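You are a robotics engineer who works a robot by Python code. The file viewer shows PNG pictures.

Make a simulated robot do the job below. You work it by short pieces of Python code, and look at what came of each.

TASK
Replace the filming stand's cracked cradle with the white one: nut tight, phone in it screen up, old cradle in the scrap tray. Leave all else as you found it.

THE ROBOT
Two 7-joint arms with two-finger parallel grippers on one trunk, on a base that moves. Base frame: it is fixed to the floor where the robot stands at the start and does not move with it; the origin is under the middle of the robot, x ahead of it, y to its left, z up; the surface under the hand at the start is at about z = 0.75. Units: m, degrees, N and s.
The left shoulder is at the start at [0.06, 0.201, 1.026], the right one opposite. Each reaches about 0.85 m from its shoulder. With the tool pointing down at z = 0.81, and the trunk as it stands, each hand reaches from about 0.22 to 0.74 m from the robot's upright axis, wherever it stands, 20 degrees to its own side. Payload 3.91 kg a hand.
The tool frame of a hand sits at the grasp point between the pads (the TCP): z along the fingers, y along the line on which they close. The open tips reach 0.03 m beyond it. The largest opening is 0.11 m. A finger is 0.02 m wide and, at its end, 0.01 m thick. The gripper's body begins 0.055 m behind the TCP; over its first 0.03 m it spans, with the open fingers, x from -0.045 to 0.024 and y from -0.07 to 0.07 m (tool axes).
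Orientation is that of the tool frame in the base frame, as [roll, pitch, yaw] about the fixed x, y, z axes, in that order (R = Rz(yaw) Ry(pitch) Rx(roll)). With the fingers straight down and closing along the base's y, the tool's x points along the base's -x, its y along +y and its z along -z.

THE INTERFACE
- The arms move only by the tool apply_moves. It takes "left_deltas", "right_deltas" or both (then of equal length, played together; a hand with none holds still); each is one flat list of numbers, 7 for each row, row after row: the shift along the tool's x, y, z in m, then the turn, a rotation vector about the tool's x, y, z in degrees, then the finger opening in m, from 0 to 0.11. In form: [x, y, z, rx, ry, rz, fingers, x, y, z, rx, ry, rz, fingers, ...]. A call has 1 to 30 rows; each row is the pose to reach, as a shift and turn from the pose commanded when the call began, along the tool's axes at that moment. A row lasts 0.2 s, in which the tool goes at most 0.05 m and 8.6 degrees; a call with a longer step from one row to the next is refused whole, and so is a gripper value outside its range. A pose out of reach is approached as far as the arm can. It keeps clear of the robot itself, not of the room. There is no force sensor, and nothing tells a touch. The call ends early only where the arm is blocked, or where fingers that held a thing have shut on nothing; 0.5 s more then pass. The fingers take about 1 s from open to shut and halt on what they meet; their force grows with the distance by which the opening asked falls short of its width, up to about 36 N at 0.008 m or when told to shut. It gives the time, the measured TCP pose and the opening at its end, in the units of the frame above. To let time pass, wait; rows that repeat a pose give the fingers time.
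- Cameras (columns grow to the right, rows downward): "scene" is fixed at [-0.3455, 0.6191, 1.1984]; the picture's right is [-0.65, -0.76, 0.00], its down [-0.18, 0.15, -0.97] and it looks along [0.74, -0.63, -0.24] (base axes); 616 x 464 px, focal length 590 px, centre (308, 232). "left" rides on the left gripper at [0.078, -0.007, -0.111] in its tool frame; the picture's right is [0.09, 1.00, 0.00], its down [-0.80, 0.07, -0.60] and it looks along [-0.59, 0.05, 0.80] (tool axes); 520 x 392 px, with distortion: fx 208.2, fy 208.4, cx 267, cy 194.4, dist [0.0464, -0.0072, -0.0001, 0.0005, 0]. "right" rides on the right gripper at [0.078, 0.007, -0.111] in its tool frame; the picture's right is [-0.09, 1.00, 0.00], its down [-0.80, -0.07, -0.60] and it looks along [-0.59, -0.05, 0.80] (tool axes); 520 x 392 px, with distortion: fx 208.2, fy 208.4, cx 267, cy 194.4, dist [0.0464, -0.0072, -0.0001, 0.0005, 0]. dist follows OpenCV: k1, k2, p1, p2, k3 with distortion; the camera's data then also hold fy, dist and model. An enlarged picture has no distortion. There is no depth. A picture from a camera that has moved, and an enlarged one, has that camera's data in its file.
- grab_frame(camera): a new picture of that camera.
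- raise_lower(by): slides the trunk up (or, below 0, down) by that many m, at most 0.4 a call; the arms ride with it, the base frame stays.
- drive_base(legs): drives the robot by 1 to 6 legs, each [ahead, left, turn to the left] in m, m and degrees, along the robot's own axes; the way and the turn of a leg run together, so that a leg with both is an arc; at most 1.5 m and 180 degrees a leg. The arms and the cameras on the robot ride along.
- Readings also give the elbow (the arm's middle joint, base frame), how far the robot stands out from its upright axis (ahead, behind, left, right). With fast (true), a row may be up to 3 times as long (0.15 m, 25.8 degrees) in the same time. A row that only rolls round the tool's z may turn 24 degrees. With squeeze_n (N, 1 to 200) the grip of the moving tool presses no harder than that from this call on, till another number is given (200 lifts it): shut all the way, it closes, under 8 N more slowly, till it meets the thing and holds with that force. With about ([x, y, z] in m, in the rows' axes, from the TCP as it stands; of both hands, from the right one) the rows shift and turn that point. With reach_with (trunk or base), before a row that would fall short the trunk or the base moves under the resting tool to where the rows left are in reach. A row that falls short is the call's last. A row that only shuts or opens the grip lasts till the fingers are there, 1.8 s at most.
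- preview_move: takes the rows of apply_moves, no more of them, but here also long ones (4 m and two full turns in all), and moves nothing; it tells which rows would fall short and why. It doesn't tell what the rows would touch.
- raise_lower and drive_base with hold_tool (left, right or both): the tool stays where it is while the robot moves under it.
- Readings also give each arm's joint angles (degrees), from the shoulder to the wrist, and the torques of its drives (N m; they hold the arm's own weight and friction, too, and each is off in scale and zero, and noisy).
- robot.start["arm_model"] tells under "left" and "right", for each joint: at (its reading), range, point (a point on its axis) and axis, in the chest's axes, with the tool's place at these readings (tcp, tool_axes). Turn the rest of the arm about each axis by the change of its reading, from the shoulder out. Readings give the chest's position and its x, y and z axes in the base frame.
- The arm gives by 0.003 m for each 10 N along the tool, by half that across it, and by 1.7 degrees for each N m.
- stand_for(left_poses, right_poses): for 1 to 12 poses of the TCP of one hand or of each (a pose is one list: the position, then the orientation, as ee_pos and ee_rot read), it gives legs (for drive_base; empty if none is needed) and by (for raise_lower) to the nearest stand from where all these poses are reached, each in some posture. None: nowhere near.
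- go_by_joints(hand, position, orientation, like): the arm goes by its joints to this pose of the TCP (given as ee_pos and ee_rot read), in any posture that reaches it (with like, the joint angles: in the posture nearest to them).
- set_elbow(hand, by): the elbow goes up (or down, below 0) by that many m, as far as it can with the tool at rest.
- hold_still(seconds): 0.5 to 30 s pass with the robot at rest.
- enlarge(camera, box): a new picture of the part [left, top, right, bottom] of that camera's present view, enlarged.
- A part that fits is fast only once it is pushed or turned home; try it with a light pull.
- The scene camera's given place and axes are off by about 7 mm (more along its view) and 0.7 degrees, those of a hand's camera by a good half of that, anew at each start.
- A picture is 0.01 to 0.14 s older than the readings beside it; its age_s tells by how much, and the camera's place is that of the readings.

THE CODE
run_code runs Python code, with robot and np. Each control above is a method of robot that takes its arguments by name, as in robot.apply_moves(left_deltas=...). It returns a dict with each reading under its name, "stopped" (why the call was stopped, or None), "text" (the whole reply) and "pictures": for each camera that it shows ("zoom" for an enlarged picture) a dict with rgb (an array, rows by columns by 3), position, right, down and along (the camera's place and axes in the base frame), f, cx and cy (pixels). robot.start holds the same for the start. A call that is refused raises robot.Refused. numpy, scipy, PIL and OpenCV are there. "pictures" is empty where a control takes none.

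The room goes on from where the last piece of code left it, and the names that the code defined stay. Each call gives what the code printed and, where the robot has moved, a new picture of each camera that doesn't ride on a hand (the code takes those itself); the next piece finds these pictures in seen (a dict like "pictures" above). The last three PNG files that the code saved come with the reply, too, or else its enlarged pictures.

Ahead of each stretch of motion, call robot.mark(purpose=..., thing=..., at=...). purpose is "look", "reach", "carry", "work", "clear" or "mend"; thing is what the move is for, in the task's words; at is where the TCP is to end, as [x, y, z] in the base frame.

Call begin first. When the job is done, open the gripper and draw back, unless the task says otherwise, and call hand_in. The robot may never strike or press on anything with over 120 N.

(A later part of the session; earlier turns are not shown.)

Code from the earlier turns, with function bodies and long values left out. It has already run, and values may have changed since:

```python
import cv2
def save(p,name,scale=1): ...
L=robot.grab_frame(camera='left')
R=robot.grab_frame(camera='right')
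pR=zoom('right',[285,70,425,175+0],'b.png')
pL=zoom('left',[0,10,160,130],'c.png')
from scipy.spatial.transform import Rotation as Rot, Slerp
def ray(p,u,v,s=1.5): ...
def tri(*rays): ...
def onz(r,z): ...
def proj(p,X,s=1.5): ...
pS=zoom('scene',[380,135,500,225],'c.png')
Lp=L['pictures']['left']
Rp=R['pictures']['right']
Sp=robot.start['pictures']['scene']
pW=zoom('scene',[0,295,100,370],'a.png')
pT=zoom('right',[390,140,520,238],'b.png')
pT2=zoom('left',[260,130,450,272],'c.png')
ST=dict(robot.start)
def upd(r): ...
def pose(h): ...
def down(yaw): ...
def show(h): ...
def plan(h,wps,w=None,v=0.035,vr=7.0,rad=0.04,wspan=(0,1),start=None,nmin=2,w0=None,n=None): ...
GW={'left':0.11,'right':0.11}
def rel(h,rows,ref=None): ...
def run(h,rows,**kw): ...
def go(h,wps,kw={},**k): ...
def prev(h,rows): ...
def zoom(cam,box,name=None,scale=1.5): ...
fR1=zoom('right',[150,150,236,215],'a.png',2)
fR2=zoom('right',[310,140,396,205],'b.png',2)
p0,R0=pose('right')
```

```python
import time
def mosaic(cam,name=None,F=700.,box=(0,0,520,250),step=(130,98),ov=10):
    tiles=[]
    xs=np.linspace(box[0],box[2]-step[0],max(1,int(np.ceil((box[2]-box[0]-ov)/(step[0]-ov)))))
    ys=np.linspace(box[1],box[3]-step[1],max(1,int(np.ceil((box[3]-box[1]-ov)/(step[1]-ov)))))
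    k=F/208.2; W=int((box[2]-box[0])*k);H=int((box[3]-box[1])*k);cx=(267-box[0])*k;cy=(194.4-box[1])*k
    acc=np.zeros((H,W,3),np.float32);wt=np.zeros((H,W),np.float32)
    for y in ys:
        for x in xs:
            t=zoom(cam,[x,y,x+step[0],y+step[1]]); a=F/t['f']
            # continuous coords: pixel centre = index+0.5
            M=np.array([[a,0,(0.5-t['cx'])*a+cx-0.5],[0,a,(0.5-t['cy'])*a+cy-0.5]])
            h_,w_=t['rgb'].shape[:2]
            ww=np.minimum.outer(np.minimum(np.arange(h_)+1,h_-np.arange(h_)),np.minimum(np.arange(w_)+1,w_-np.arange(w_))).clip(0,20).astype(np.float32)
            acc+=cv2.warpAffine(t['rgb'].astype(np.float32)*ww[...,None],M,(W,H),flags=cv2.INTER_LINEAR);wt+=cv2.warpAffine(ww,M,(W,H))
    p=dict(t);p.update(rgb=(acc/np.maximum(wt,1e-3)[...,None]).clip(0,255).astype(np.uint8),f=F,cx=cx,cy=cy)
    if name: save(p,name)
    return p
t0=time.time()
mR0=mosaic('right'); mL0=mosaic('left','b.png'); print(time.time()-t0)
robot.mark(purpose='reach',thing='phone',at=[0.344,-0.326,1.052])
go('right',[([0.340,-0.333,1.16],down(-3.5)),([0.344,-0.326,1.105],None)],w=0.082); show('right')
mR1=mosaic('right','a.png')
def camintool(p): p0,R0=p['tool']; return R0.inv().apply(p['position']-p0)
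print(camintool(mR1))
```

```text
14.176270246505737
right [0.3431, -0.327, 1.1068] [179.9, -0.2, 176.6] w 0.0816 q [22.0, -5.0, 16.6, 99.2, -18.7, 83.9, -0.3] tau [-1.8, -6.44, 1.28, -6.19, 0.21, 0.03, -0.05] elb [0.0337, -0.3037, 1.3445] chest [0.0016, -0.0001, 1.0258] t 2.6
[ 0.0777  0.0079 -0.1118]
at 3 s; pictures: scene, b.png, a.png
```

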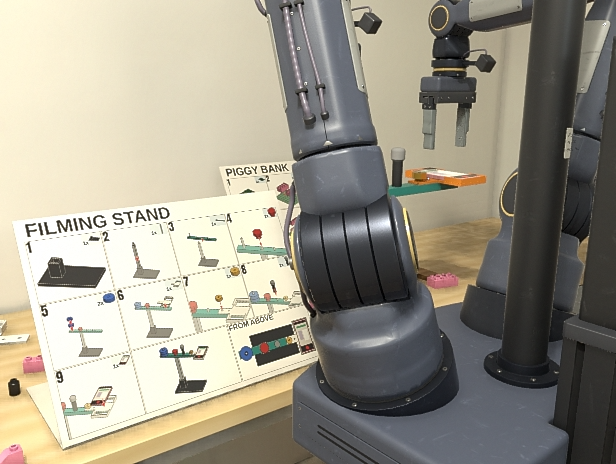

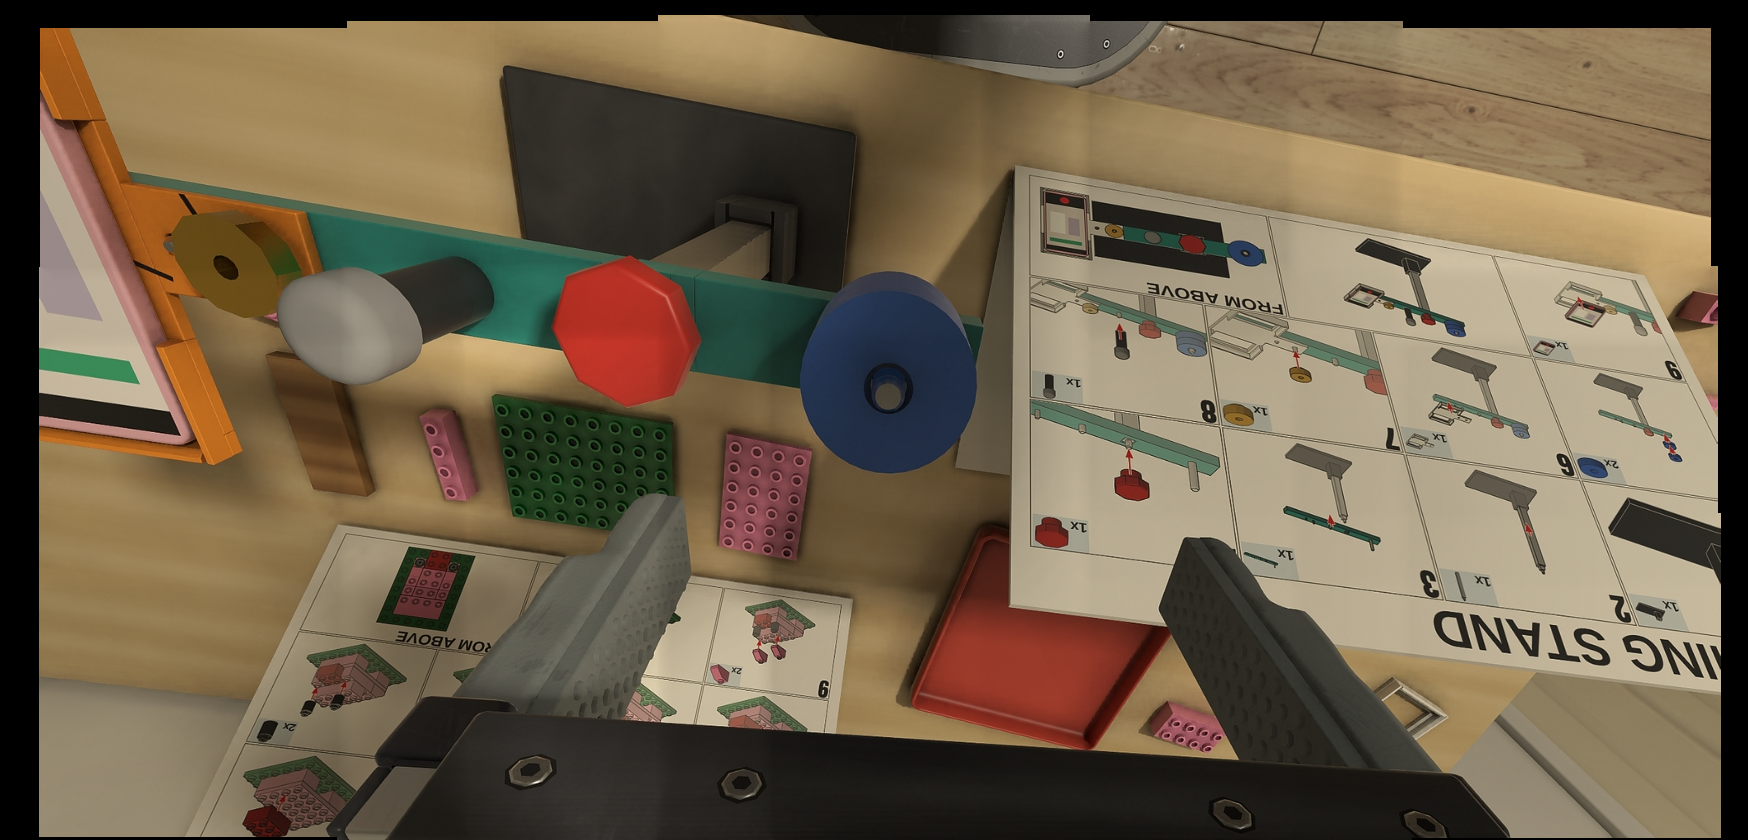

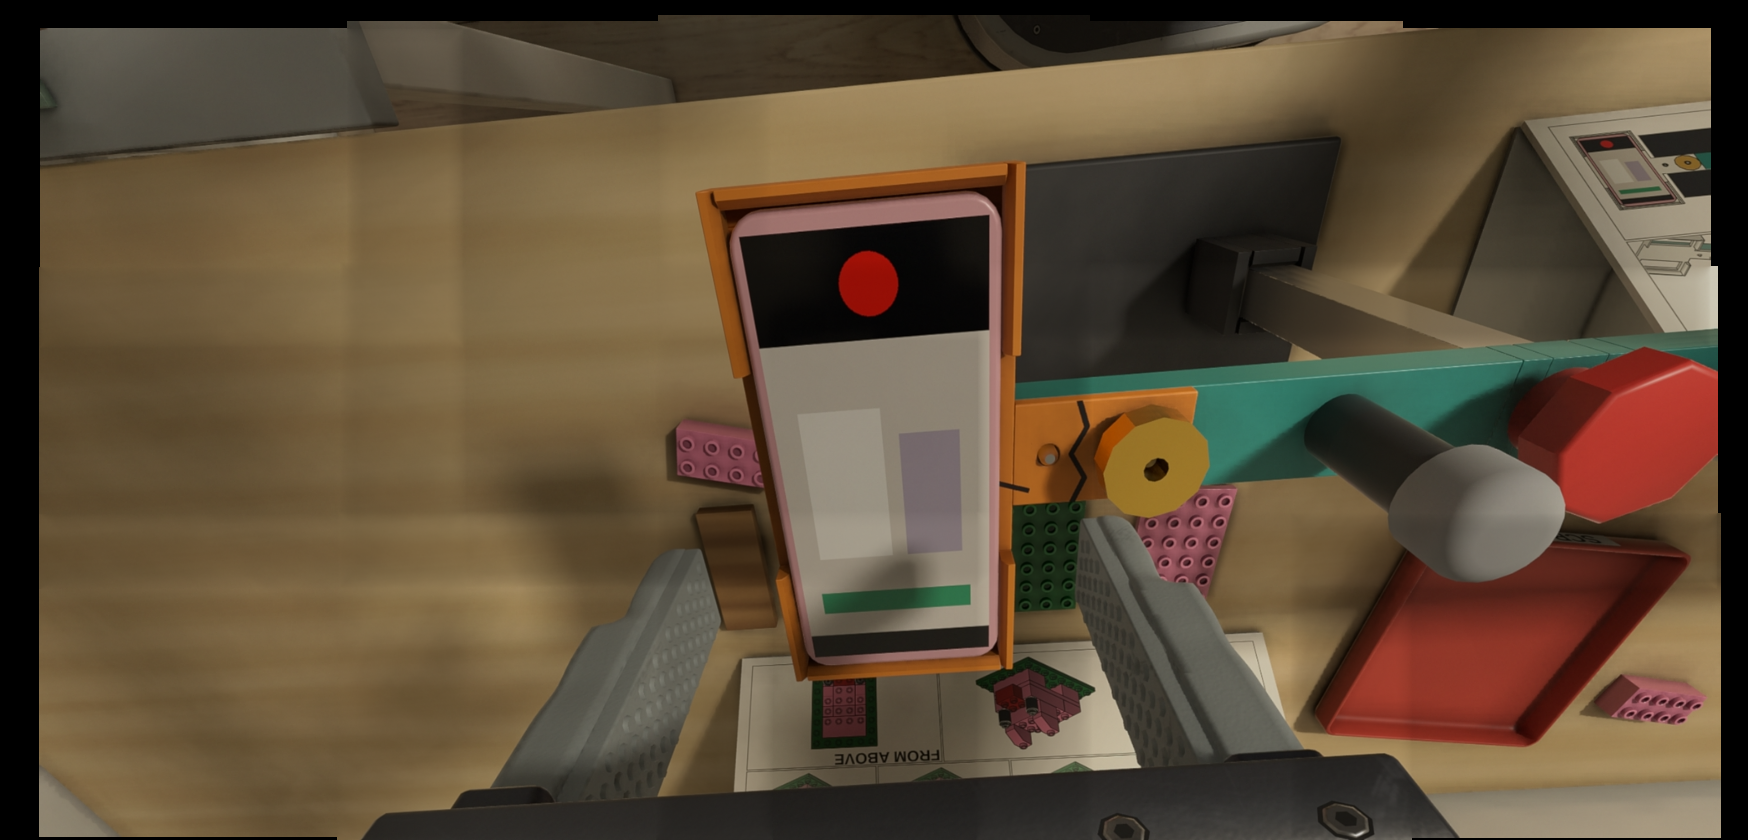

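```python
save(mR0,'a.png')
sS1=zoom('scene',[392,125,495,203],'b.png',2)
zR1=zoom('right',[190,100,370,236],'c.png',2.5)
```

```text
at 3 s; pictures: a.png, b.png, c.png
```

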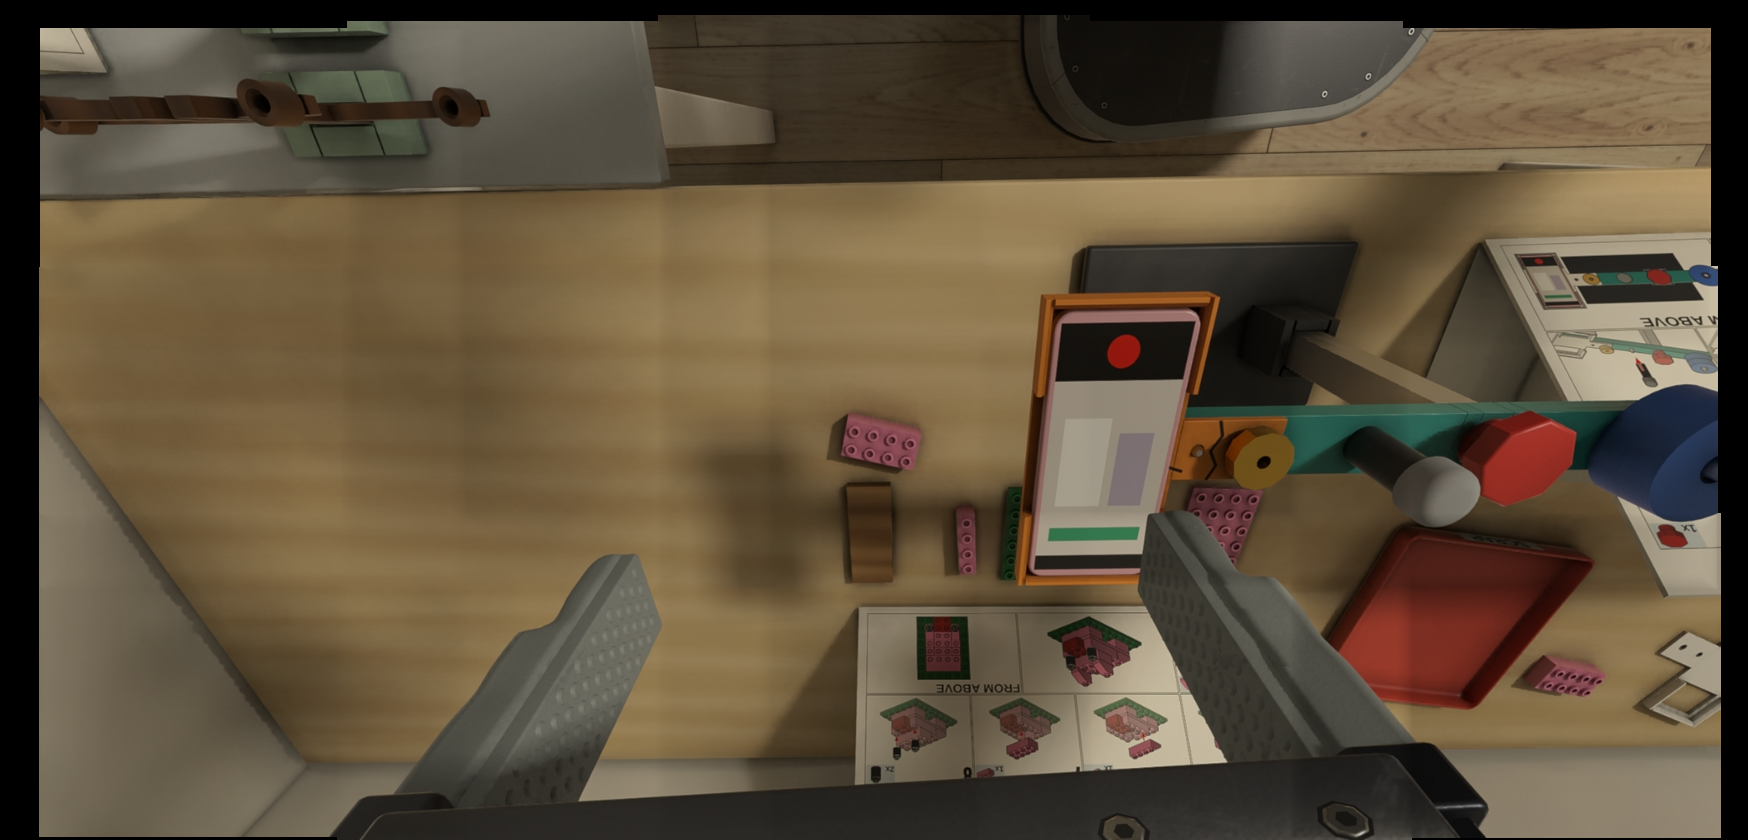

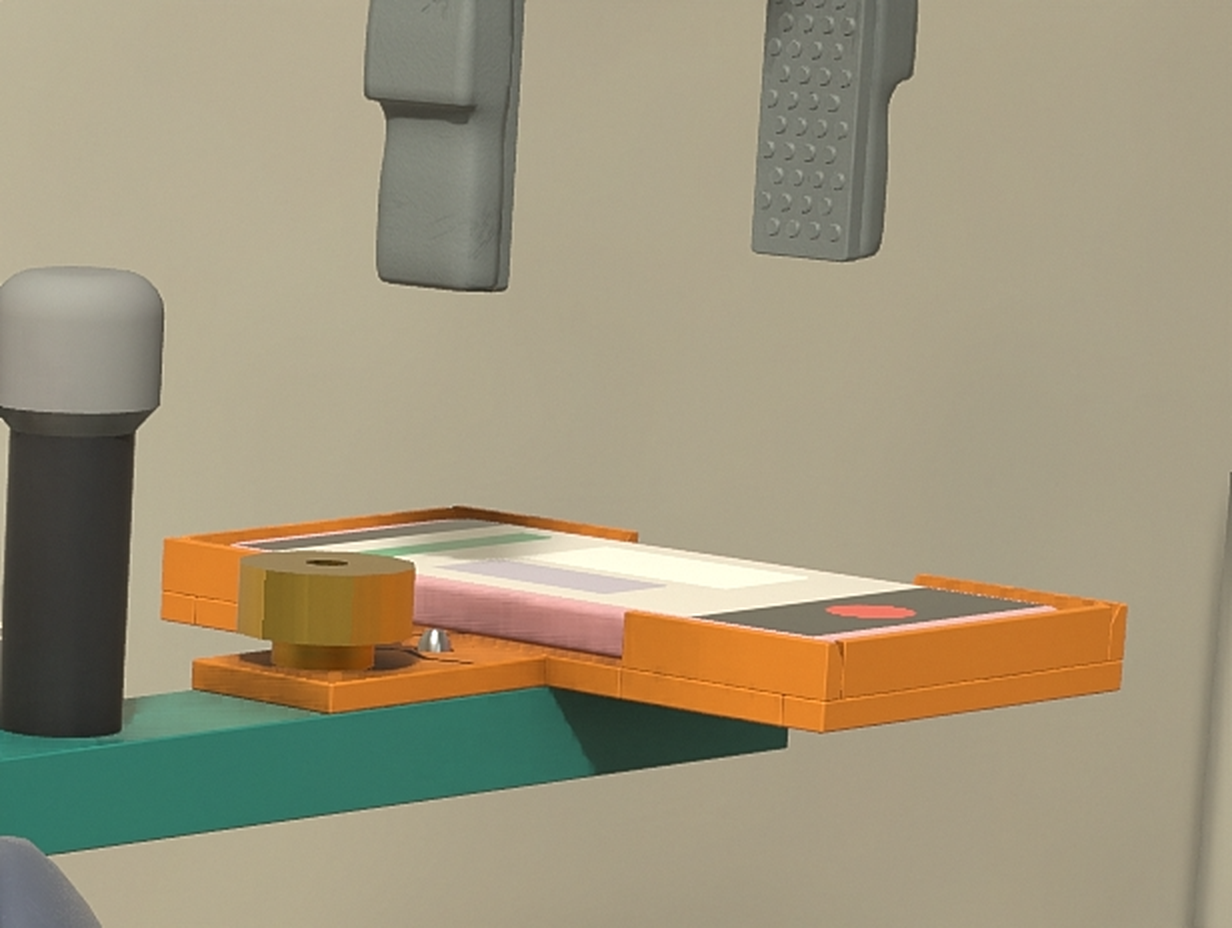

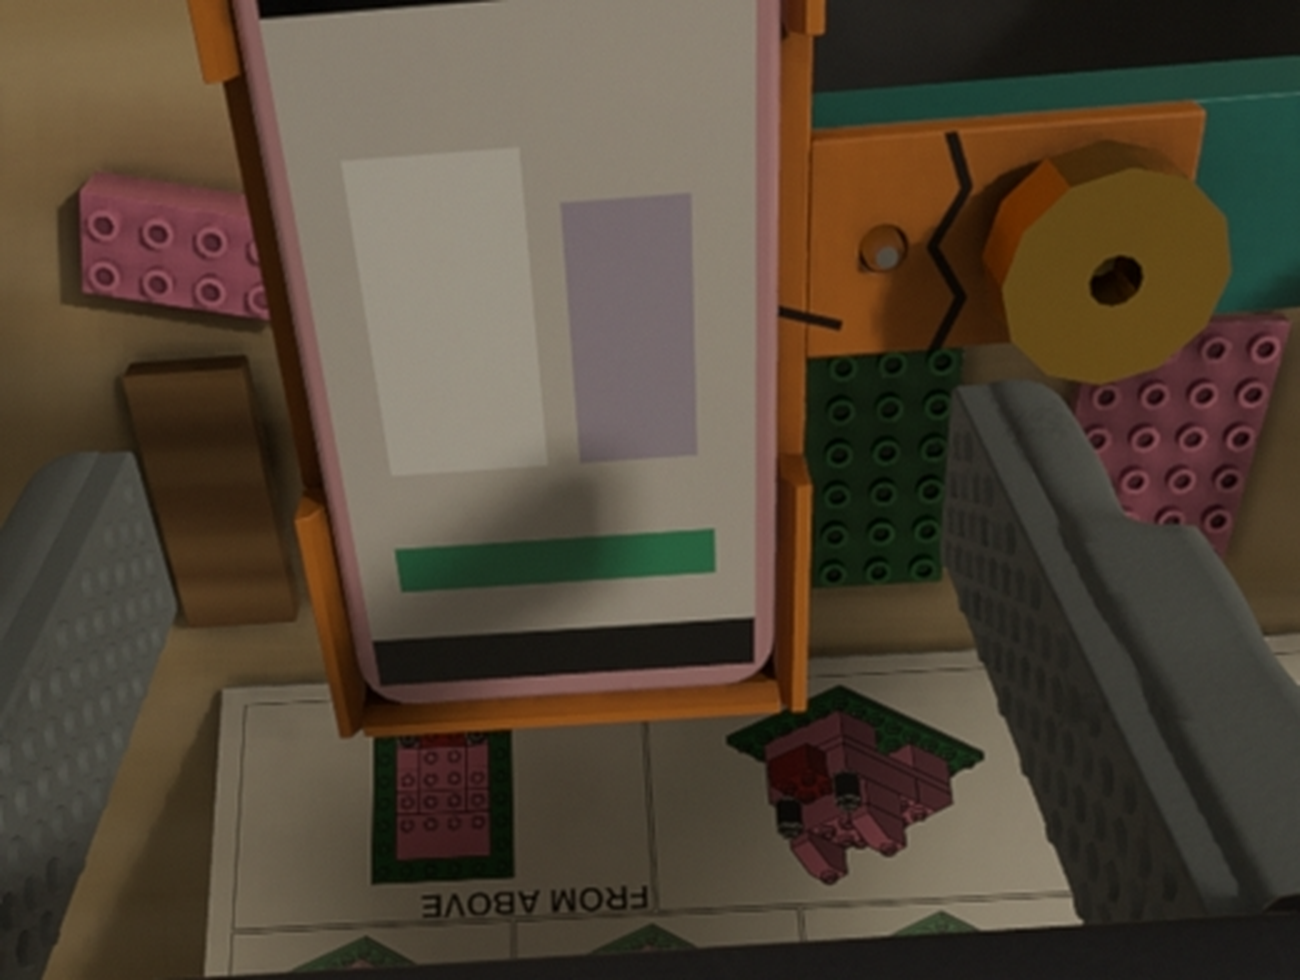

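```python
from scipy.optimize import least_squares
def camR(p): return Rot.from_matrix(np.array([p['right'],p['down'],p['along']]).T)
for p in (mR0,mR1,mL0): print(camintool(p),(p['tool'][1].inv()*camR(p)).as_euler('xyz',degrees=True))
MN={'right':(np.array([0.0782,0.0072,-0.1112]),Rot.concatenate([p['tool'][1].inv()*camR(p) for p in(mR0,mR1)]).mean())}
e=MN['right'][1].as_matrix(); MN['left']=(np.array([0.0782,-0.0072,-0.1112]),Rot.from_matrix(np.diag([1,-1,1])@e@np.diag([-1,1,1])))
print(MN['left'][1].as_euler('xyz',degrees=True))
def toolof(p):
    t,Rm=MN[p['cam']]; Rt=camR(p)*Rm.inv(); pt=p['position']-Rt.apply(t)
    return (pt+p['tool'][0])/2,Rot.concatenate([Rt,p['tool'][1]]).mean()
def key(p): return (p['cam'],)+tuple(np.round(p['position'],4))
OBS=[];FOBS=[]
def ob(p,s,**k):
    for n,uv in k.items(): OBS.append((p,n,np.array([(uv[0]/s-p['cx'])/p['f'],(uv[1]/s-p['cy'])/p['f']]),max(1.2/s/p['f'],0.0005)))
def fob(p,s,lst,handview=None):
    for sx,sy,u,v in lst: FOBS.append((p,handview or p,sx,sy,np.array([(u/s-p['cx'])/p['f'],(v/s-p['cy'])/p['f']]),max(2/s/p['f'],0.0005 if p['cam']=='scene' else 0.0012)))
ob(mR0,1,base1=(1088,247),base2=(1357,243),shBR=(1484,240),shTR=(1666,595),piggy=(859,607))
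ob(pR,1.5,nut=(520,371),pin=(411,355),tabc=(558,296),dot=(284,184),w1=(185,298),w2=(265,297),w3=(243,444),w4=(167,445),p1=(277,323),p2=(336,322),p3=(311,443),p4=(257,444),g1=(158,484),g2=(311,481),g3=(307,503),g4=(155,505),s1=(180,139),s2=(405,134),s4=(134,552),c1=(145,89),c2=(446,91),c4=(104,579))
ob(mR1,1,dot=(868.5,283.5),s1=(739,237),s2=(989,215),base2=(1339,138),shBR=(1523,121),piggy2=(1262,632),c1=(696,192),c2=(1026,163))
ob(zR1,2.5,w1=(342,161),w2=(520,148),w3=(547,465),w4=(391,476),p1=(561,203),p2=(691,193),p3=(697,455),p4=(581,463),g1=(395,549),g2=(714,529),g3=(715,572),g4=(402,592),nut=(1116,281),pin=(887,257),tabc=(1204,110),s4=(380,685),s3=(754,662),piggy=(223,689),c4=(340,738),c3=(806,710),tabr=(812,140))
ob(sS1,2,nut=(327,562),pin=(435,629),tabc=(331,685),dot=(871,611),c2=(829,644),c1=(1128,604),c4=(456,506),c3=(164,540),tabr=(546,657))
ob(mL0,1,base1=(505,67),base2=(856,133),shBR=(1016,166),shTR=(1009,605),piggy=(339,525),piggy2=(853,598),c3=(241,452))
ob(pL,1.5,nut=(280,315),pin=(193,283),tabc=(399,233),g2=(132,457),g3=(150,491),p3=(93,395),s3=(211,568),tabr=(121,188))
fob(fR1,2,[(1,-1,468,174),(-1,-1,558,432)]);fob(fR2,2,[(1,1,396,150),(-1,1,356,428)])
fob(zR1,2.5,[(1,-1,133,452),(-1,-1,177,610),(1,1,955,387),(-1,1,943,548)])
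fob(sS1,2,[(1,-1,847,262),(-1,-1,751,251),(1,1,508,290)],zR1)
fob(mL0,1,[(1,-1,683,495),(-1,-1,691,571),(1,1,1184,538),(-1,1,1159,610)])
CAL={c:np.zeros(6) for c in('left','right','scene')};PTS={};STOP={};FG=np.array([0.01,0.0005,0.03])
def truetool(p,stop=None):
    pt,Rt=p.setdefault('_t',None) or toolof(p); p['_t']=(pt,Rt)
    d=(stop or STOP).get(key(p),np.zeros(6)); return pt+d[:3],Rot.from_rotvec(d[3:])*Rt
def truecam(p,cal=None,stop=None):
    c=(cal or CAL)[p['cam']]
    if p['cam']=='scene': return p['position']+c[:3],camR(p)*Rot.from_rotvec(c[3:])
    pt,Rt=truetool(p,stop);t,Rm=MN[p['cam']]
    return pt+Rt.apply(t+c[:3]),Rt*Rm*Rot.from_rotvec(c[3:])
def cray(p,u,v,s=1):
    o,Rc=truecam(p); d=Rc.apply([(u/s-p['cx'])/p['f'],(v/s-p['cy'])/p['f'],1]); return o,d/np.linalg.norm(d)
def cproj(p,X,s=1):
    o,Rc=truecam(p); d=Rc.inv().apply(np.array(X)-o); return (d[...,:2]/d[...,2:]*p['f']+[p['cx'],p['cy']])*s
LEVEL=[['dot','w1','w2','w3','w4','p1','p2','p3','p4','g1','g2','g3','g4','s1','s2','s3','s4'],['c1','c2','c3','c4'],['shBR','piggy','piggy2'],['base1','base2'],['tabc','tabr']]
def BA(verbose=True):
    global FG
    names=sorted({o[1] for o in OBS}); views={}
    for o in OBS: views.setdefault(key(o[0]),o[0])
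    for o in FOBS: views.setdefault(key(o[0]),o[0]);views.setdefault(key(o[1]),o[1])
    sk=[k for k in views if k[0]!='scene']
    for n in names:
        if n not in PTS:
            rs=[]
            for p,m,xy,_ in OBS:
                if m==n: o,Rc=truecam(p);d=Rc.apply([*xy,1]);rs.append((o,d/np.linalg.norm(d)))
            PTS[n]=tri(*rs)[0]
    x0=np.concatenate([CAL[c] for c in CAL]+[FG]+[STOP.get(k,np.zeros(6)) for k in sk]+[PTS[n] for n in names])
    def un(x):
        cal={c:x[6*i:6*i+6] for i,c in enumerate(CAL)};fg=x[18:21];st={k:x[21+6*i:27+6*i] for i,k in enumerate(sk)};b=21+6*len(sk)
        return cal,fg,st,{n:x[b+3*i:b+3*i+3] for i,n in enumerate(names)}
    def f(x):
        cal,fg,st,pts=un(x);r=[]
        C={k:truecam(p,cal,st) for k,p in views.items()};C={k:(o,Rc.as_matrix()) for k,(o,Rc) in C.items()}
        TT={k:truetool(views[k],st) for k in sk}
        for p,n,xy,sg in OBS:
            o,M=C[p.setdefault('_k',key(p))];d=(pts[n]-o)@M;r.append((d[:2]/d[2]-xy)/sg)
        for p,hv,sx,sy,xy,sg in FOBS:
            pt,Rt=TT[key(hv)];X=pt+Rt.apply([sx*fg[0],sy*(hv['w']/2+fg[1]),fg[2]]);o,M=C[key(p)];d=(X-o)@M;r.append((d[:2]/d[2]-xy)/sg)
        for c in cal: r.append(cal[c]/(np.array([.007]*3+[.012]*3) if c=='scene' else np.array([.004]*3+[.007]*3)))
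        r.append((fg-[0.01,0.0005,0.03])/[0.0005,0.0005,0.0005])
        for k in sk: r.append(st[k]/np.array([.0005]*3+[.0012]*3))
        for g in LEVEL:
            z=np.array([pts[n][2] for n in g]);r.append((z-z.mean())/0.0004)
        return np.concatenate(r)
    s=least_squares(f,x0,x_scale=0.001,loss='soft_l1',f_scale=2,max_nfev=30)
    cal,FG,st,pts=un(s.x);CAL.update(cal);STOP.update(st);PTS.update(pts)
    sd=np.sqrt(np.diag(np.linalg.inv(s.jac.T@s.jac)));sds=un(sd)
    r=f(s.x);print('rms',np.sqrt(np.mean(r**2)))
    for i,o in enumerate(OBS+FOBS):
        if np.abs(r[2*i:2*i+2]).max()>3: print('outlier',o[0]['cam'],o[1] if i<len(OBS) else o[2:4],r[2*i:2*i+2])
    for c in CAL: print(c,CAL[c][:3]*1000,np.degrees(CAL[c][3:]),'sd',sds[0][c][:3]*1000)
    print('FG',FG)
    if verbose:
        for n in names:
            if verbose is True or n in verbose: print(n,PTS[n],sds[3][n]*1000)
BA()
```

```text
[ 0.0792  0.0076 -0.1114] [-36.567   -0.0007  95.1453]
[ 0.0777  0.0079 -0.1118] [-36.6617  -0.0208  95.1027]
[ 0.0785 -0.0078 -0.1107] [-36.6238  -0.1954  84.8364]
[-36.6143   0.0107  84.876 ]
rms 1.4465949698865987
outlier right c1 [3.1908 5.3182]
outlier left c3 [-16.3815  11.8854]
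left [-1.1103 -6.8839 -1.3551] [-0.0539 -0.3693  0.1092] sd [0.6586 0.5978 0.8246]
right [1.1788 0.9307 3.0193] [-0.0154  0.1036 -0.087 ] sd [0.4985 0.4538 0.7214]
scene [-8.4354  6.5679 -2.4751] [-0.3104  0.3026 -0.2918] sd [4.7374 4.5071 4.5041]
FG [0.0097 0.001  0.03  ]
base1 [ 0.2858 -0.2825  0.7621] [1.2458 0.9612 2.4426]
base2 [ 0.2993 -0.0855  0.7622] [1.187  1.0527 2.4509]
c1 [ 0.2682 -0.3607  1.0276] [0.5779 0.5639 0.9275]
c2 [ 0.2737 -0.2866  1.0281] [0.5342 0.4518 0.8976]
c3 [ 0.4146 -0.2962  1.0276] [0.7639 0.4833 0.9187]
c4 [ 0.4093 -0.37    1.0279] [0.7231 0.5218 0.9075]
dot [ 0.2922 -0.3248  1.0286] [0.5333 0.4379 0.904 ]
g1 [ 0.3757 -0.354   1.0288] [0.6409 0.468  0.9465]
g2 [ 0.3789 -0.3079  1.029 ] [0.5818 0.4377 0.8802]
g3 [ 0.3863 -0.3083  1.0288] [0.5908 0.4445 0.8832]
g4 [ 0.3831 -0.3545  1.0287] [0.6562 0.475  0.9479]
nut [ 0.3461 -0.2559  1.0364] [0.5203 0.4159 0.8331]
p1 [ 0.329  -0.3229  1.0288] [0.5433 0.4152 0.945 ]
p2 [ 0.3301 -0.3066  1.0289] [0.5424 0.4151 0.9467]
p3 [ 0.3666 -0.3092  1.0289] [0.5674 0.4298 0.8759]
p4 [ 0.3655 -0.3253  1.0289] [0.6061 0.4366 0.9469]
piggy [ 0.5873 -0.4892  0.7571] [2.4352 2.0214 3.0223]
piggy2 [ 0.6212 -0.0725  0.7571] [2.7036 1.4248 3.0335]
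pin [ 0.3441 -0.2817  1.0235] [0.547  0.4211 0.8616]
s1 [ 0.2785 -0.3527  1.029 ] [0.5577 0.4478 0.9431]
s2 [ 0.2825 -0.2954  1.0289] [0.5396 0.4486 0.9489]
s3 [ 0.4034 -0.3038  1.0288] [0.618  0.4614 0.8915]
s4 [ 0.3991 -0.3612  1.0291] [0.7063 0.5029 0.9544]
shBR [0.3066 0.0109 0.7571] [1.2411 1.5469 3.0018]
shTR [0.4552 0.0006 1.0169] [1.276  1.0382 1.7844]
tabc [ 0.3326 -0.2405  1.0182] [0.5498 0.4501 0.8952]
tabr [ 0.3287 -0.2904  1.0197] [0.5501 0.4252 0.8749]
w1 [ 0.3199 -0.3488  1.0287] [0.5395 0.4307 0.9434]
w2 [ 0.3216 -0.3268  1.0288] [0.5355 0.4137 0.9445]
w3 [ 0.365  -0.3299  1.0291] [0.6111 0.444  0.9571]
w4 [ 0.3637 -0.3519  1.0289] [0.6071 0.456  0.9433]
at 3 s; pictures: none, as the robot has not moved
```

```python
OBS[:]=[o for o in OBS if not((o[0] is mL0 and o[1]=='c3') or (o[0] is pR and o[1]=='c1'))]
YAW=-4.0
ex=Rot.from_euler('z',YAW,degrees=True).apply([1,0,0]);ey=np.cross([0,0,1],ex);ez=np.array([0,0,1.])
phc=np.array([0.3409,-0.3283,1.029])
gph=phc+0.0155*ex; gph[2]=1.0515
robot.mark(purpose='reach',thing='phone',at=gph.tolist())
go('right',[(gph,down(YAW))],w=0.076,v=0.02); show('right')
sS2=zoom('scene',[392,125,495,203],'b.png',2)
zR2=zoom('right',[190,100,370,236],'c.png',2.5)
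print(toolof(zR2)[0],gph)
```

```text
right [0.3551, -0.3276, 1.0509] [-179.7, 0.1, 175.6] w 0.0778 q [22.8, -1.1, 15.1, 105.7, -20.8, 73.4, 2.2] tau [-2.12, -7.18, 1.12, -5.95, 0.07, -0.02, -0.03] elb [0.0563, -0.3152, 1.3469] chest [0.0017, -0.0002, 1.0258] t 3.9
[ 0.3548 -0.3284  1.0513] [ 0.3564 -0.3294  1.0515]
at 4 s; pictures: scene, b.png, c.png
```

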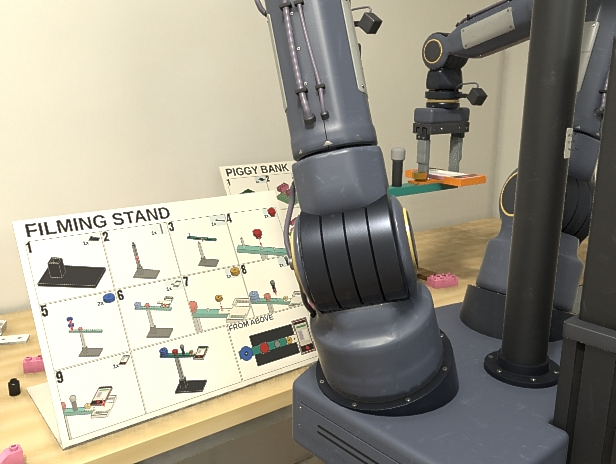

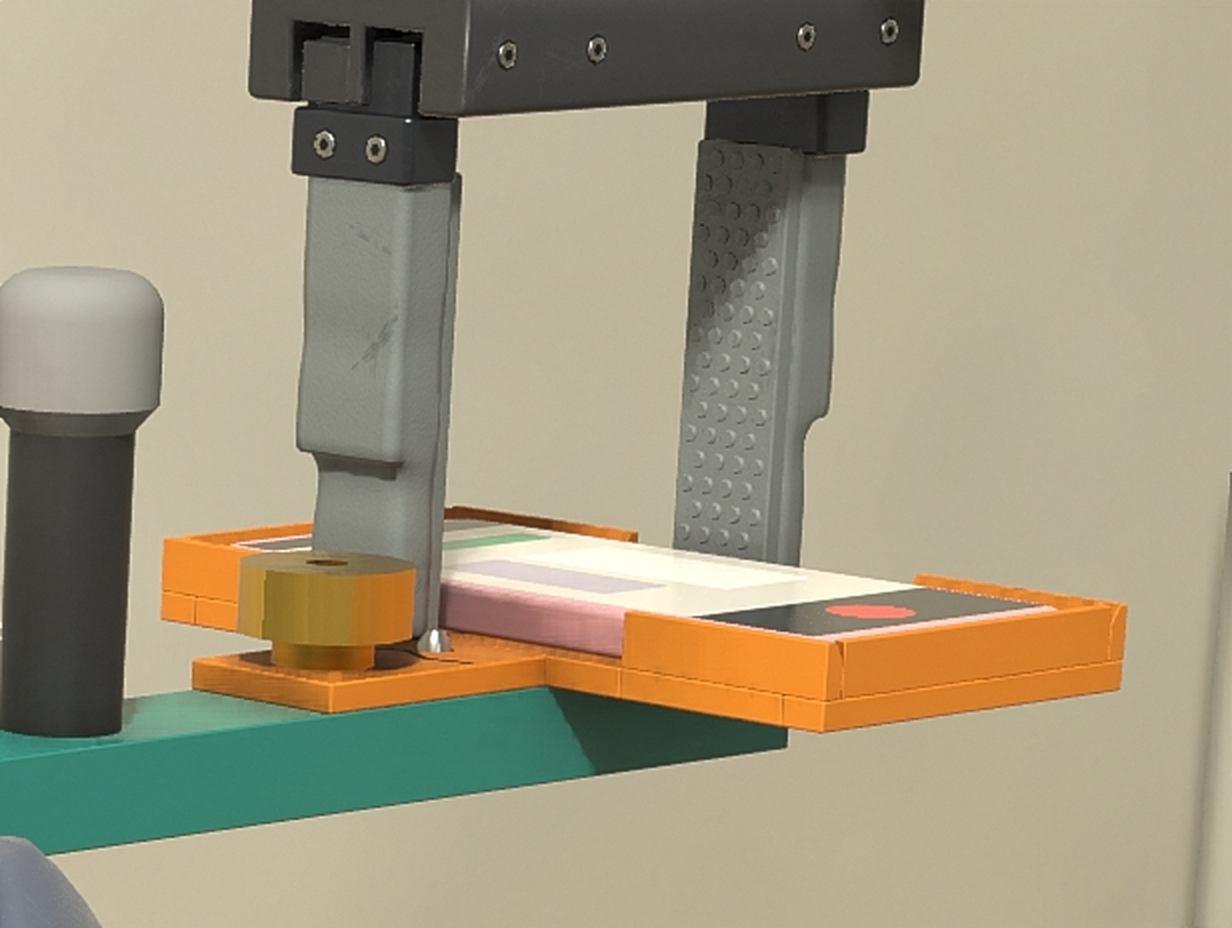

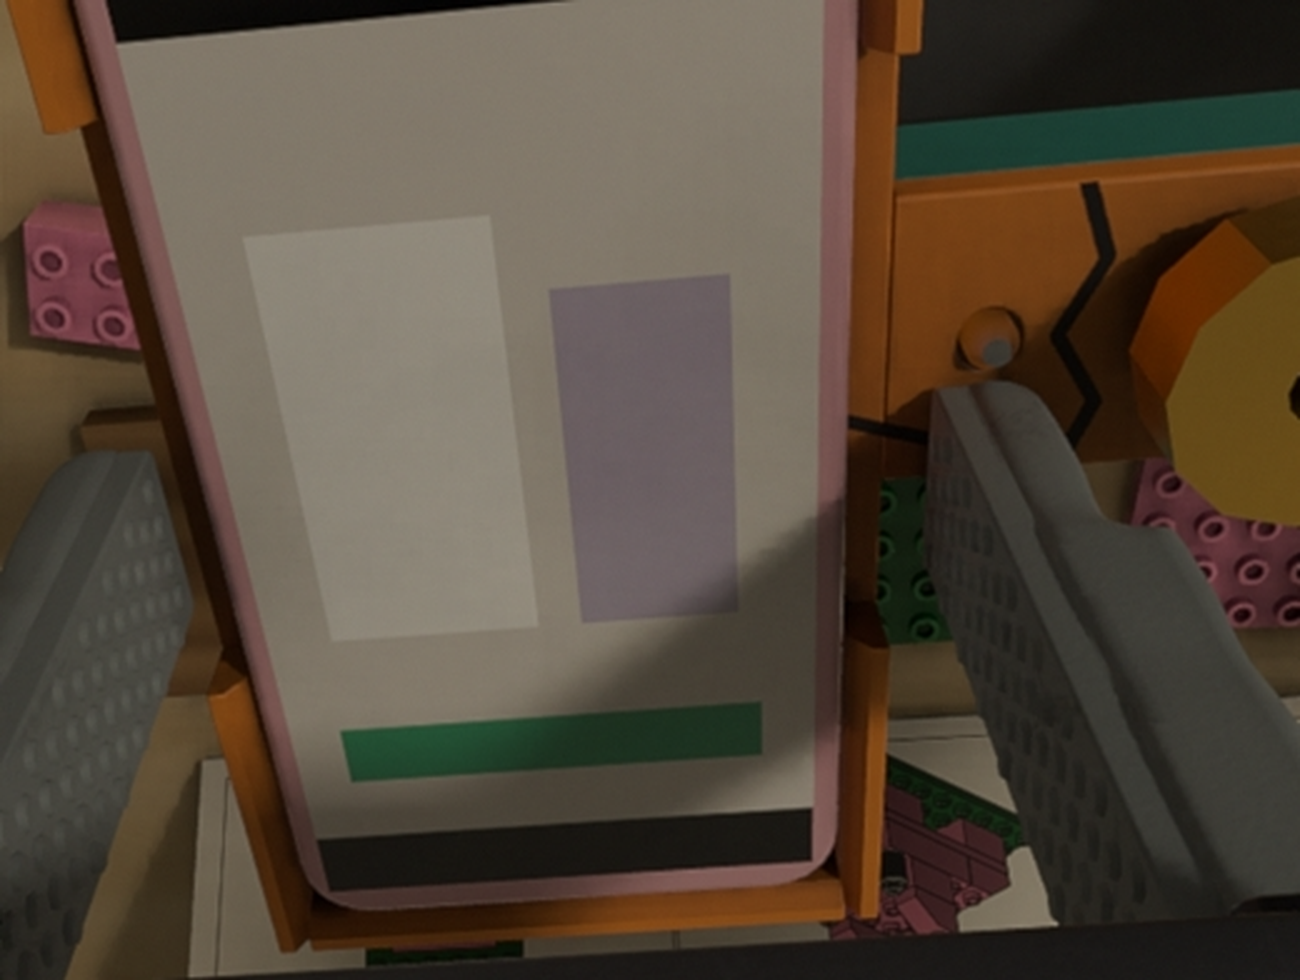

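```python
ob(zR2,2.5,w1=(244,238),w2=(490,215),w3=(538,626),w4=(331,641),p1=(550,290),p2=(730,274),p3=(738,611),p4=(582,623),g1=(341,731),g2=(762,702),g3=(762,754),g4=(352,782),pin=(996,351),s4=(330,890),s3=(812,860),c4=(281,952),c3=(878,916),tabr=(896,195),piggy=(203,760))
fob(zR2,2.5,[(1,-1,149,451),(-1,-1,193,609),(1,1,935,389),(-1,1,925,549)])
def grip(h,w,sq=None,d=[0,0,0]):
    p0,R0=pose(h); kw={} if sq is None else dict(squeeze_n=sq)
    return run(h,[(p0+np.array(d),R0,w)],**kw)
p0,R0=pose('right')
run('right',[(p0-0.0012*ey,R0,0.07),(p0-0.0012*ey,R0,0.0)],squeeze_n=20); show('right')
zR3=zoom('right',[190,100,370,236],'a.png',2)
PH_GRIP=toolof(zR3);print(PH_GRIP[0])
if 0.055<ST['right_gripper_width']<0.07:
    robot.mark(purpose='carry',thing='phone',at=[0.375,-0.58,0.787])
    p0,R0=pose('right')
    go('right',[(p0+0.035*ez,None)],v=0.015); show('right')
    zR4=zoom('right',[190,100,370,236],'c.png',2)
    zoom('scene',[392,125,495,203],'b.png',2)
```

```text
right [0.3554, -0.3282, 1.0522] [-179.6, 0.2, 175.7] w 0.0637 q [22.8, -1.0, 15.1, 105.4, -20.9, 73.5, 2.2] tau [-1.9, -6.35, 1.3, -5.98, 0.3, -0.01, -0.12] elb [0.0528, -0.3174, 1.3434] chest [0.0016, -0.0001, 1.0258] t 5.2
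[ 0.3551 -0.3284  1.0526]
right [0.356, -0.328, 1.0867] [-179.6, 0.3, 175.6] w 0.0637 q [21.6, -2.5, 16.0, 100.6, -20.1, 79.9, 1.9] tau [-2.25, -7.48, 1.43, -5.98, 0.19, 0.04, -0.01] elb [0.0458, -0.3108, 1.3453] chest [0.0017, -0.0002, 1.0258] t 6.4
at 6 s; pictures: scene, a.png, c.png, b.png
```

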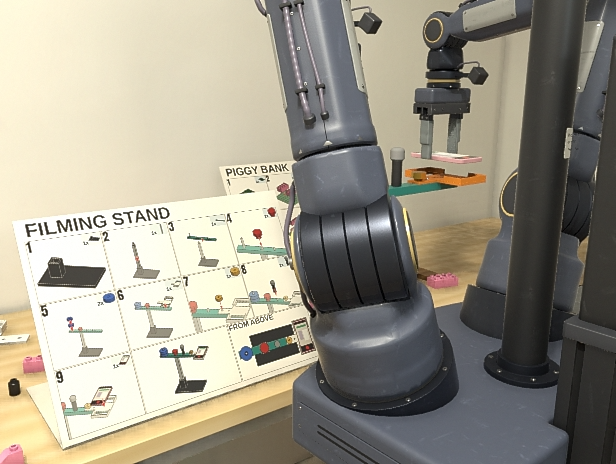

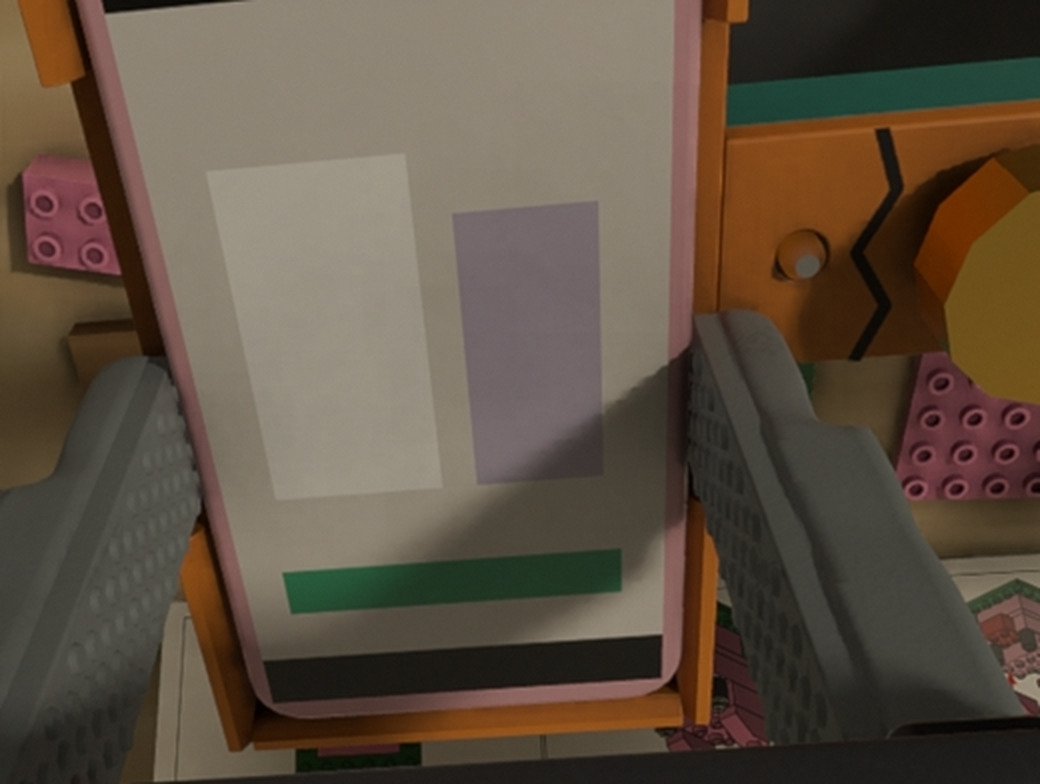

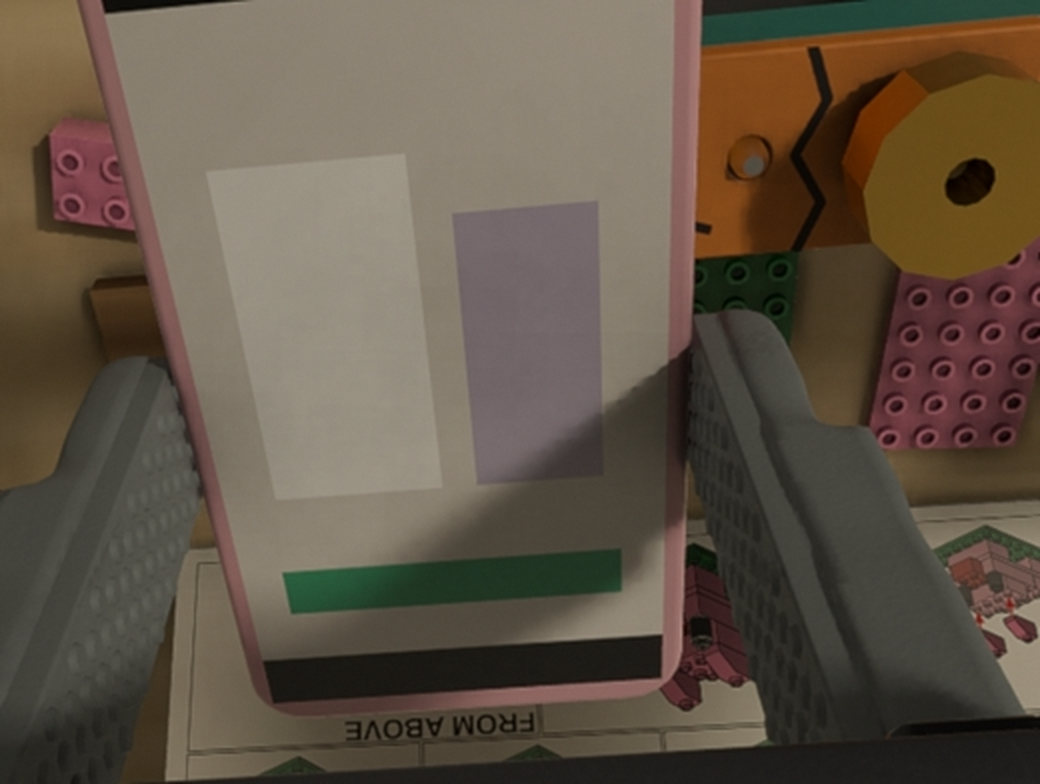

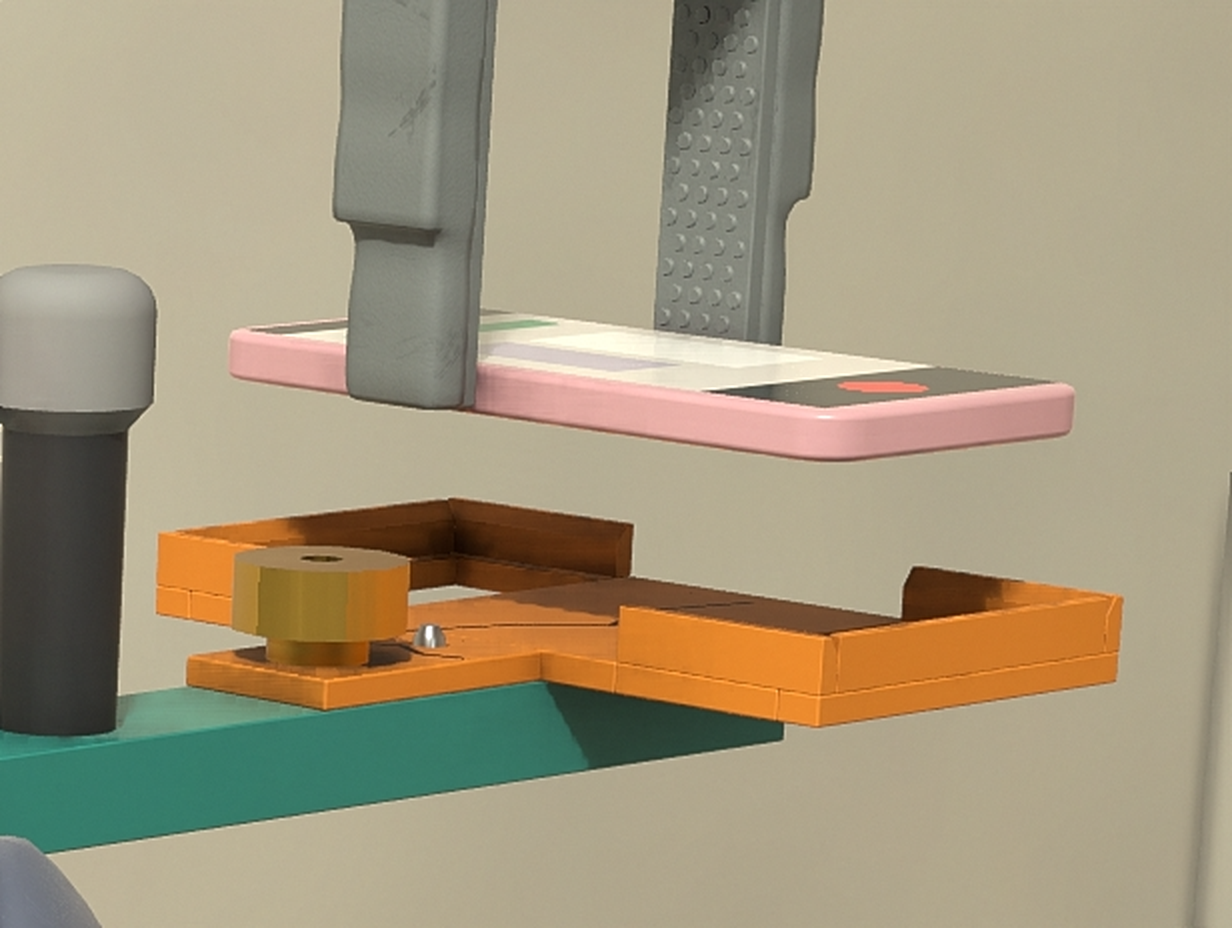

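```python
p0,R0=pose('right')
rows=plan('right',[([0.375,-0.585,1.07],down(YAW)),([0.375,-0.585,0.825],None)],rad=0.11,v=0.042)
prev('right',rows)
run('right',rows); show('right')
mR5=mosaic('right','a.png')
```

```text
every row is in reach
right [0.3756, -0.5846, 0.8207] [179.8, -0.1, 175.9] w 0.0637 q [48.0, 35.9, -1.3, 81.1, -16.1, 48.8, -35.8] tau [-3.1, -18.06, 0.78, -4.77, 0.21, -0.07, -0.09] elb [0.1953, -0.4334, 1.2336] chest [0.0012, -0.0011, 1.0258] t 9.5
at 10 s; pictures: scene, a.png
```

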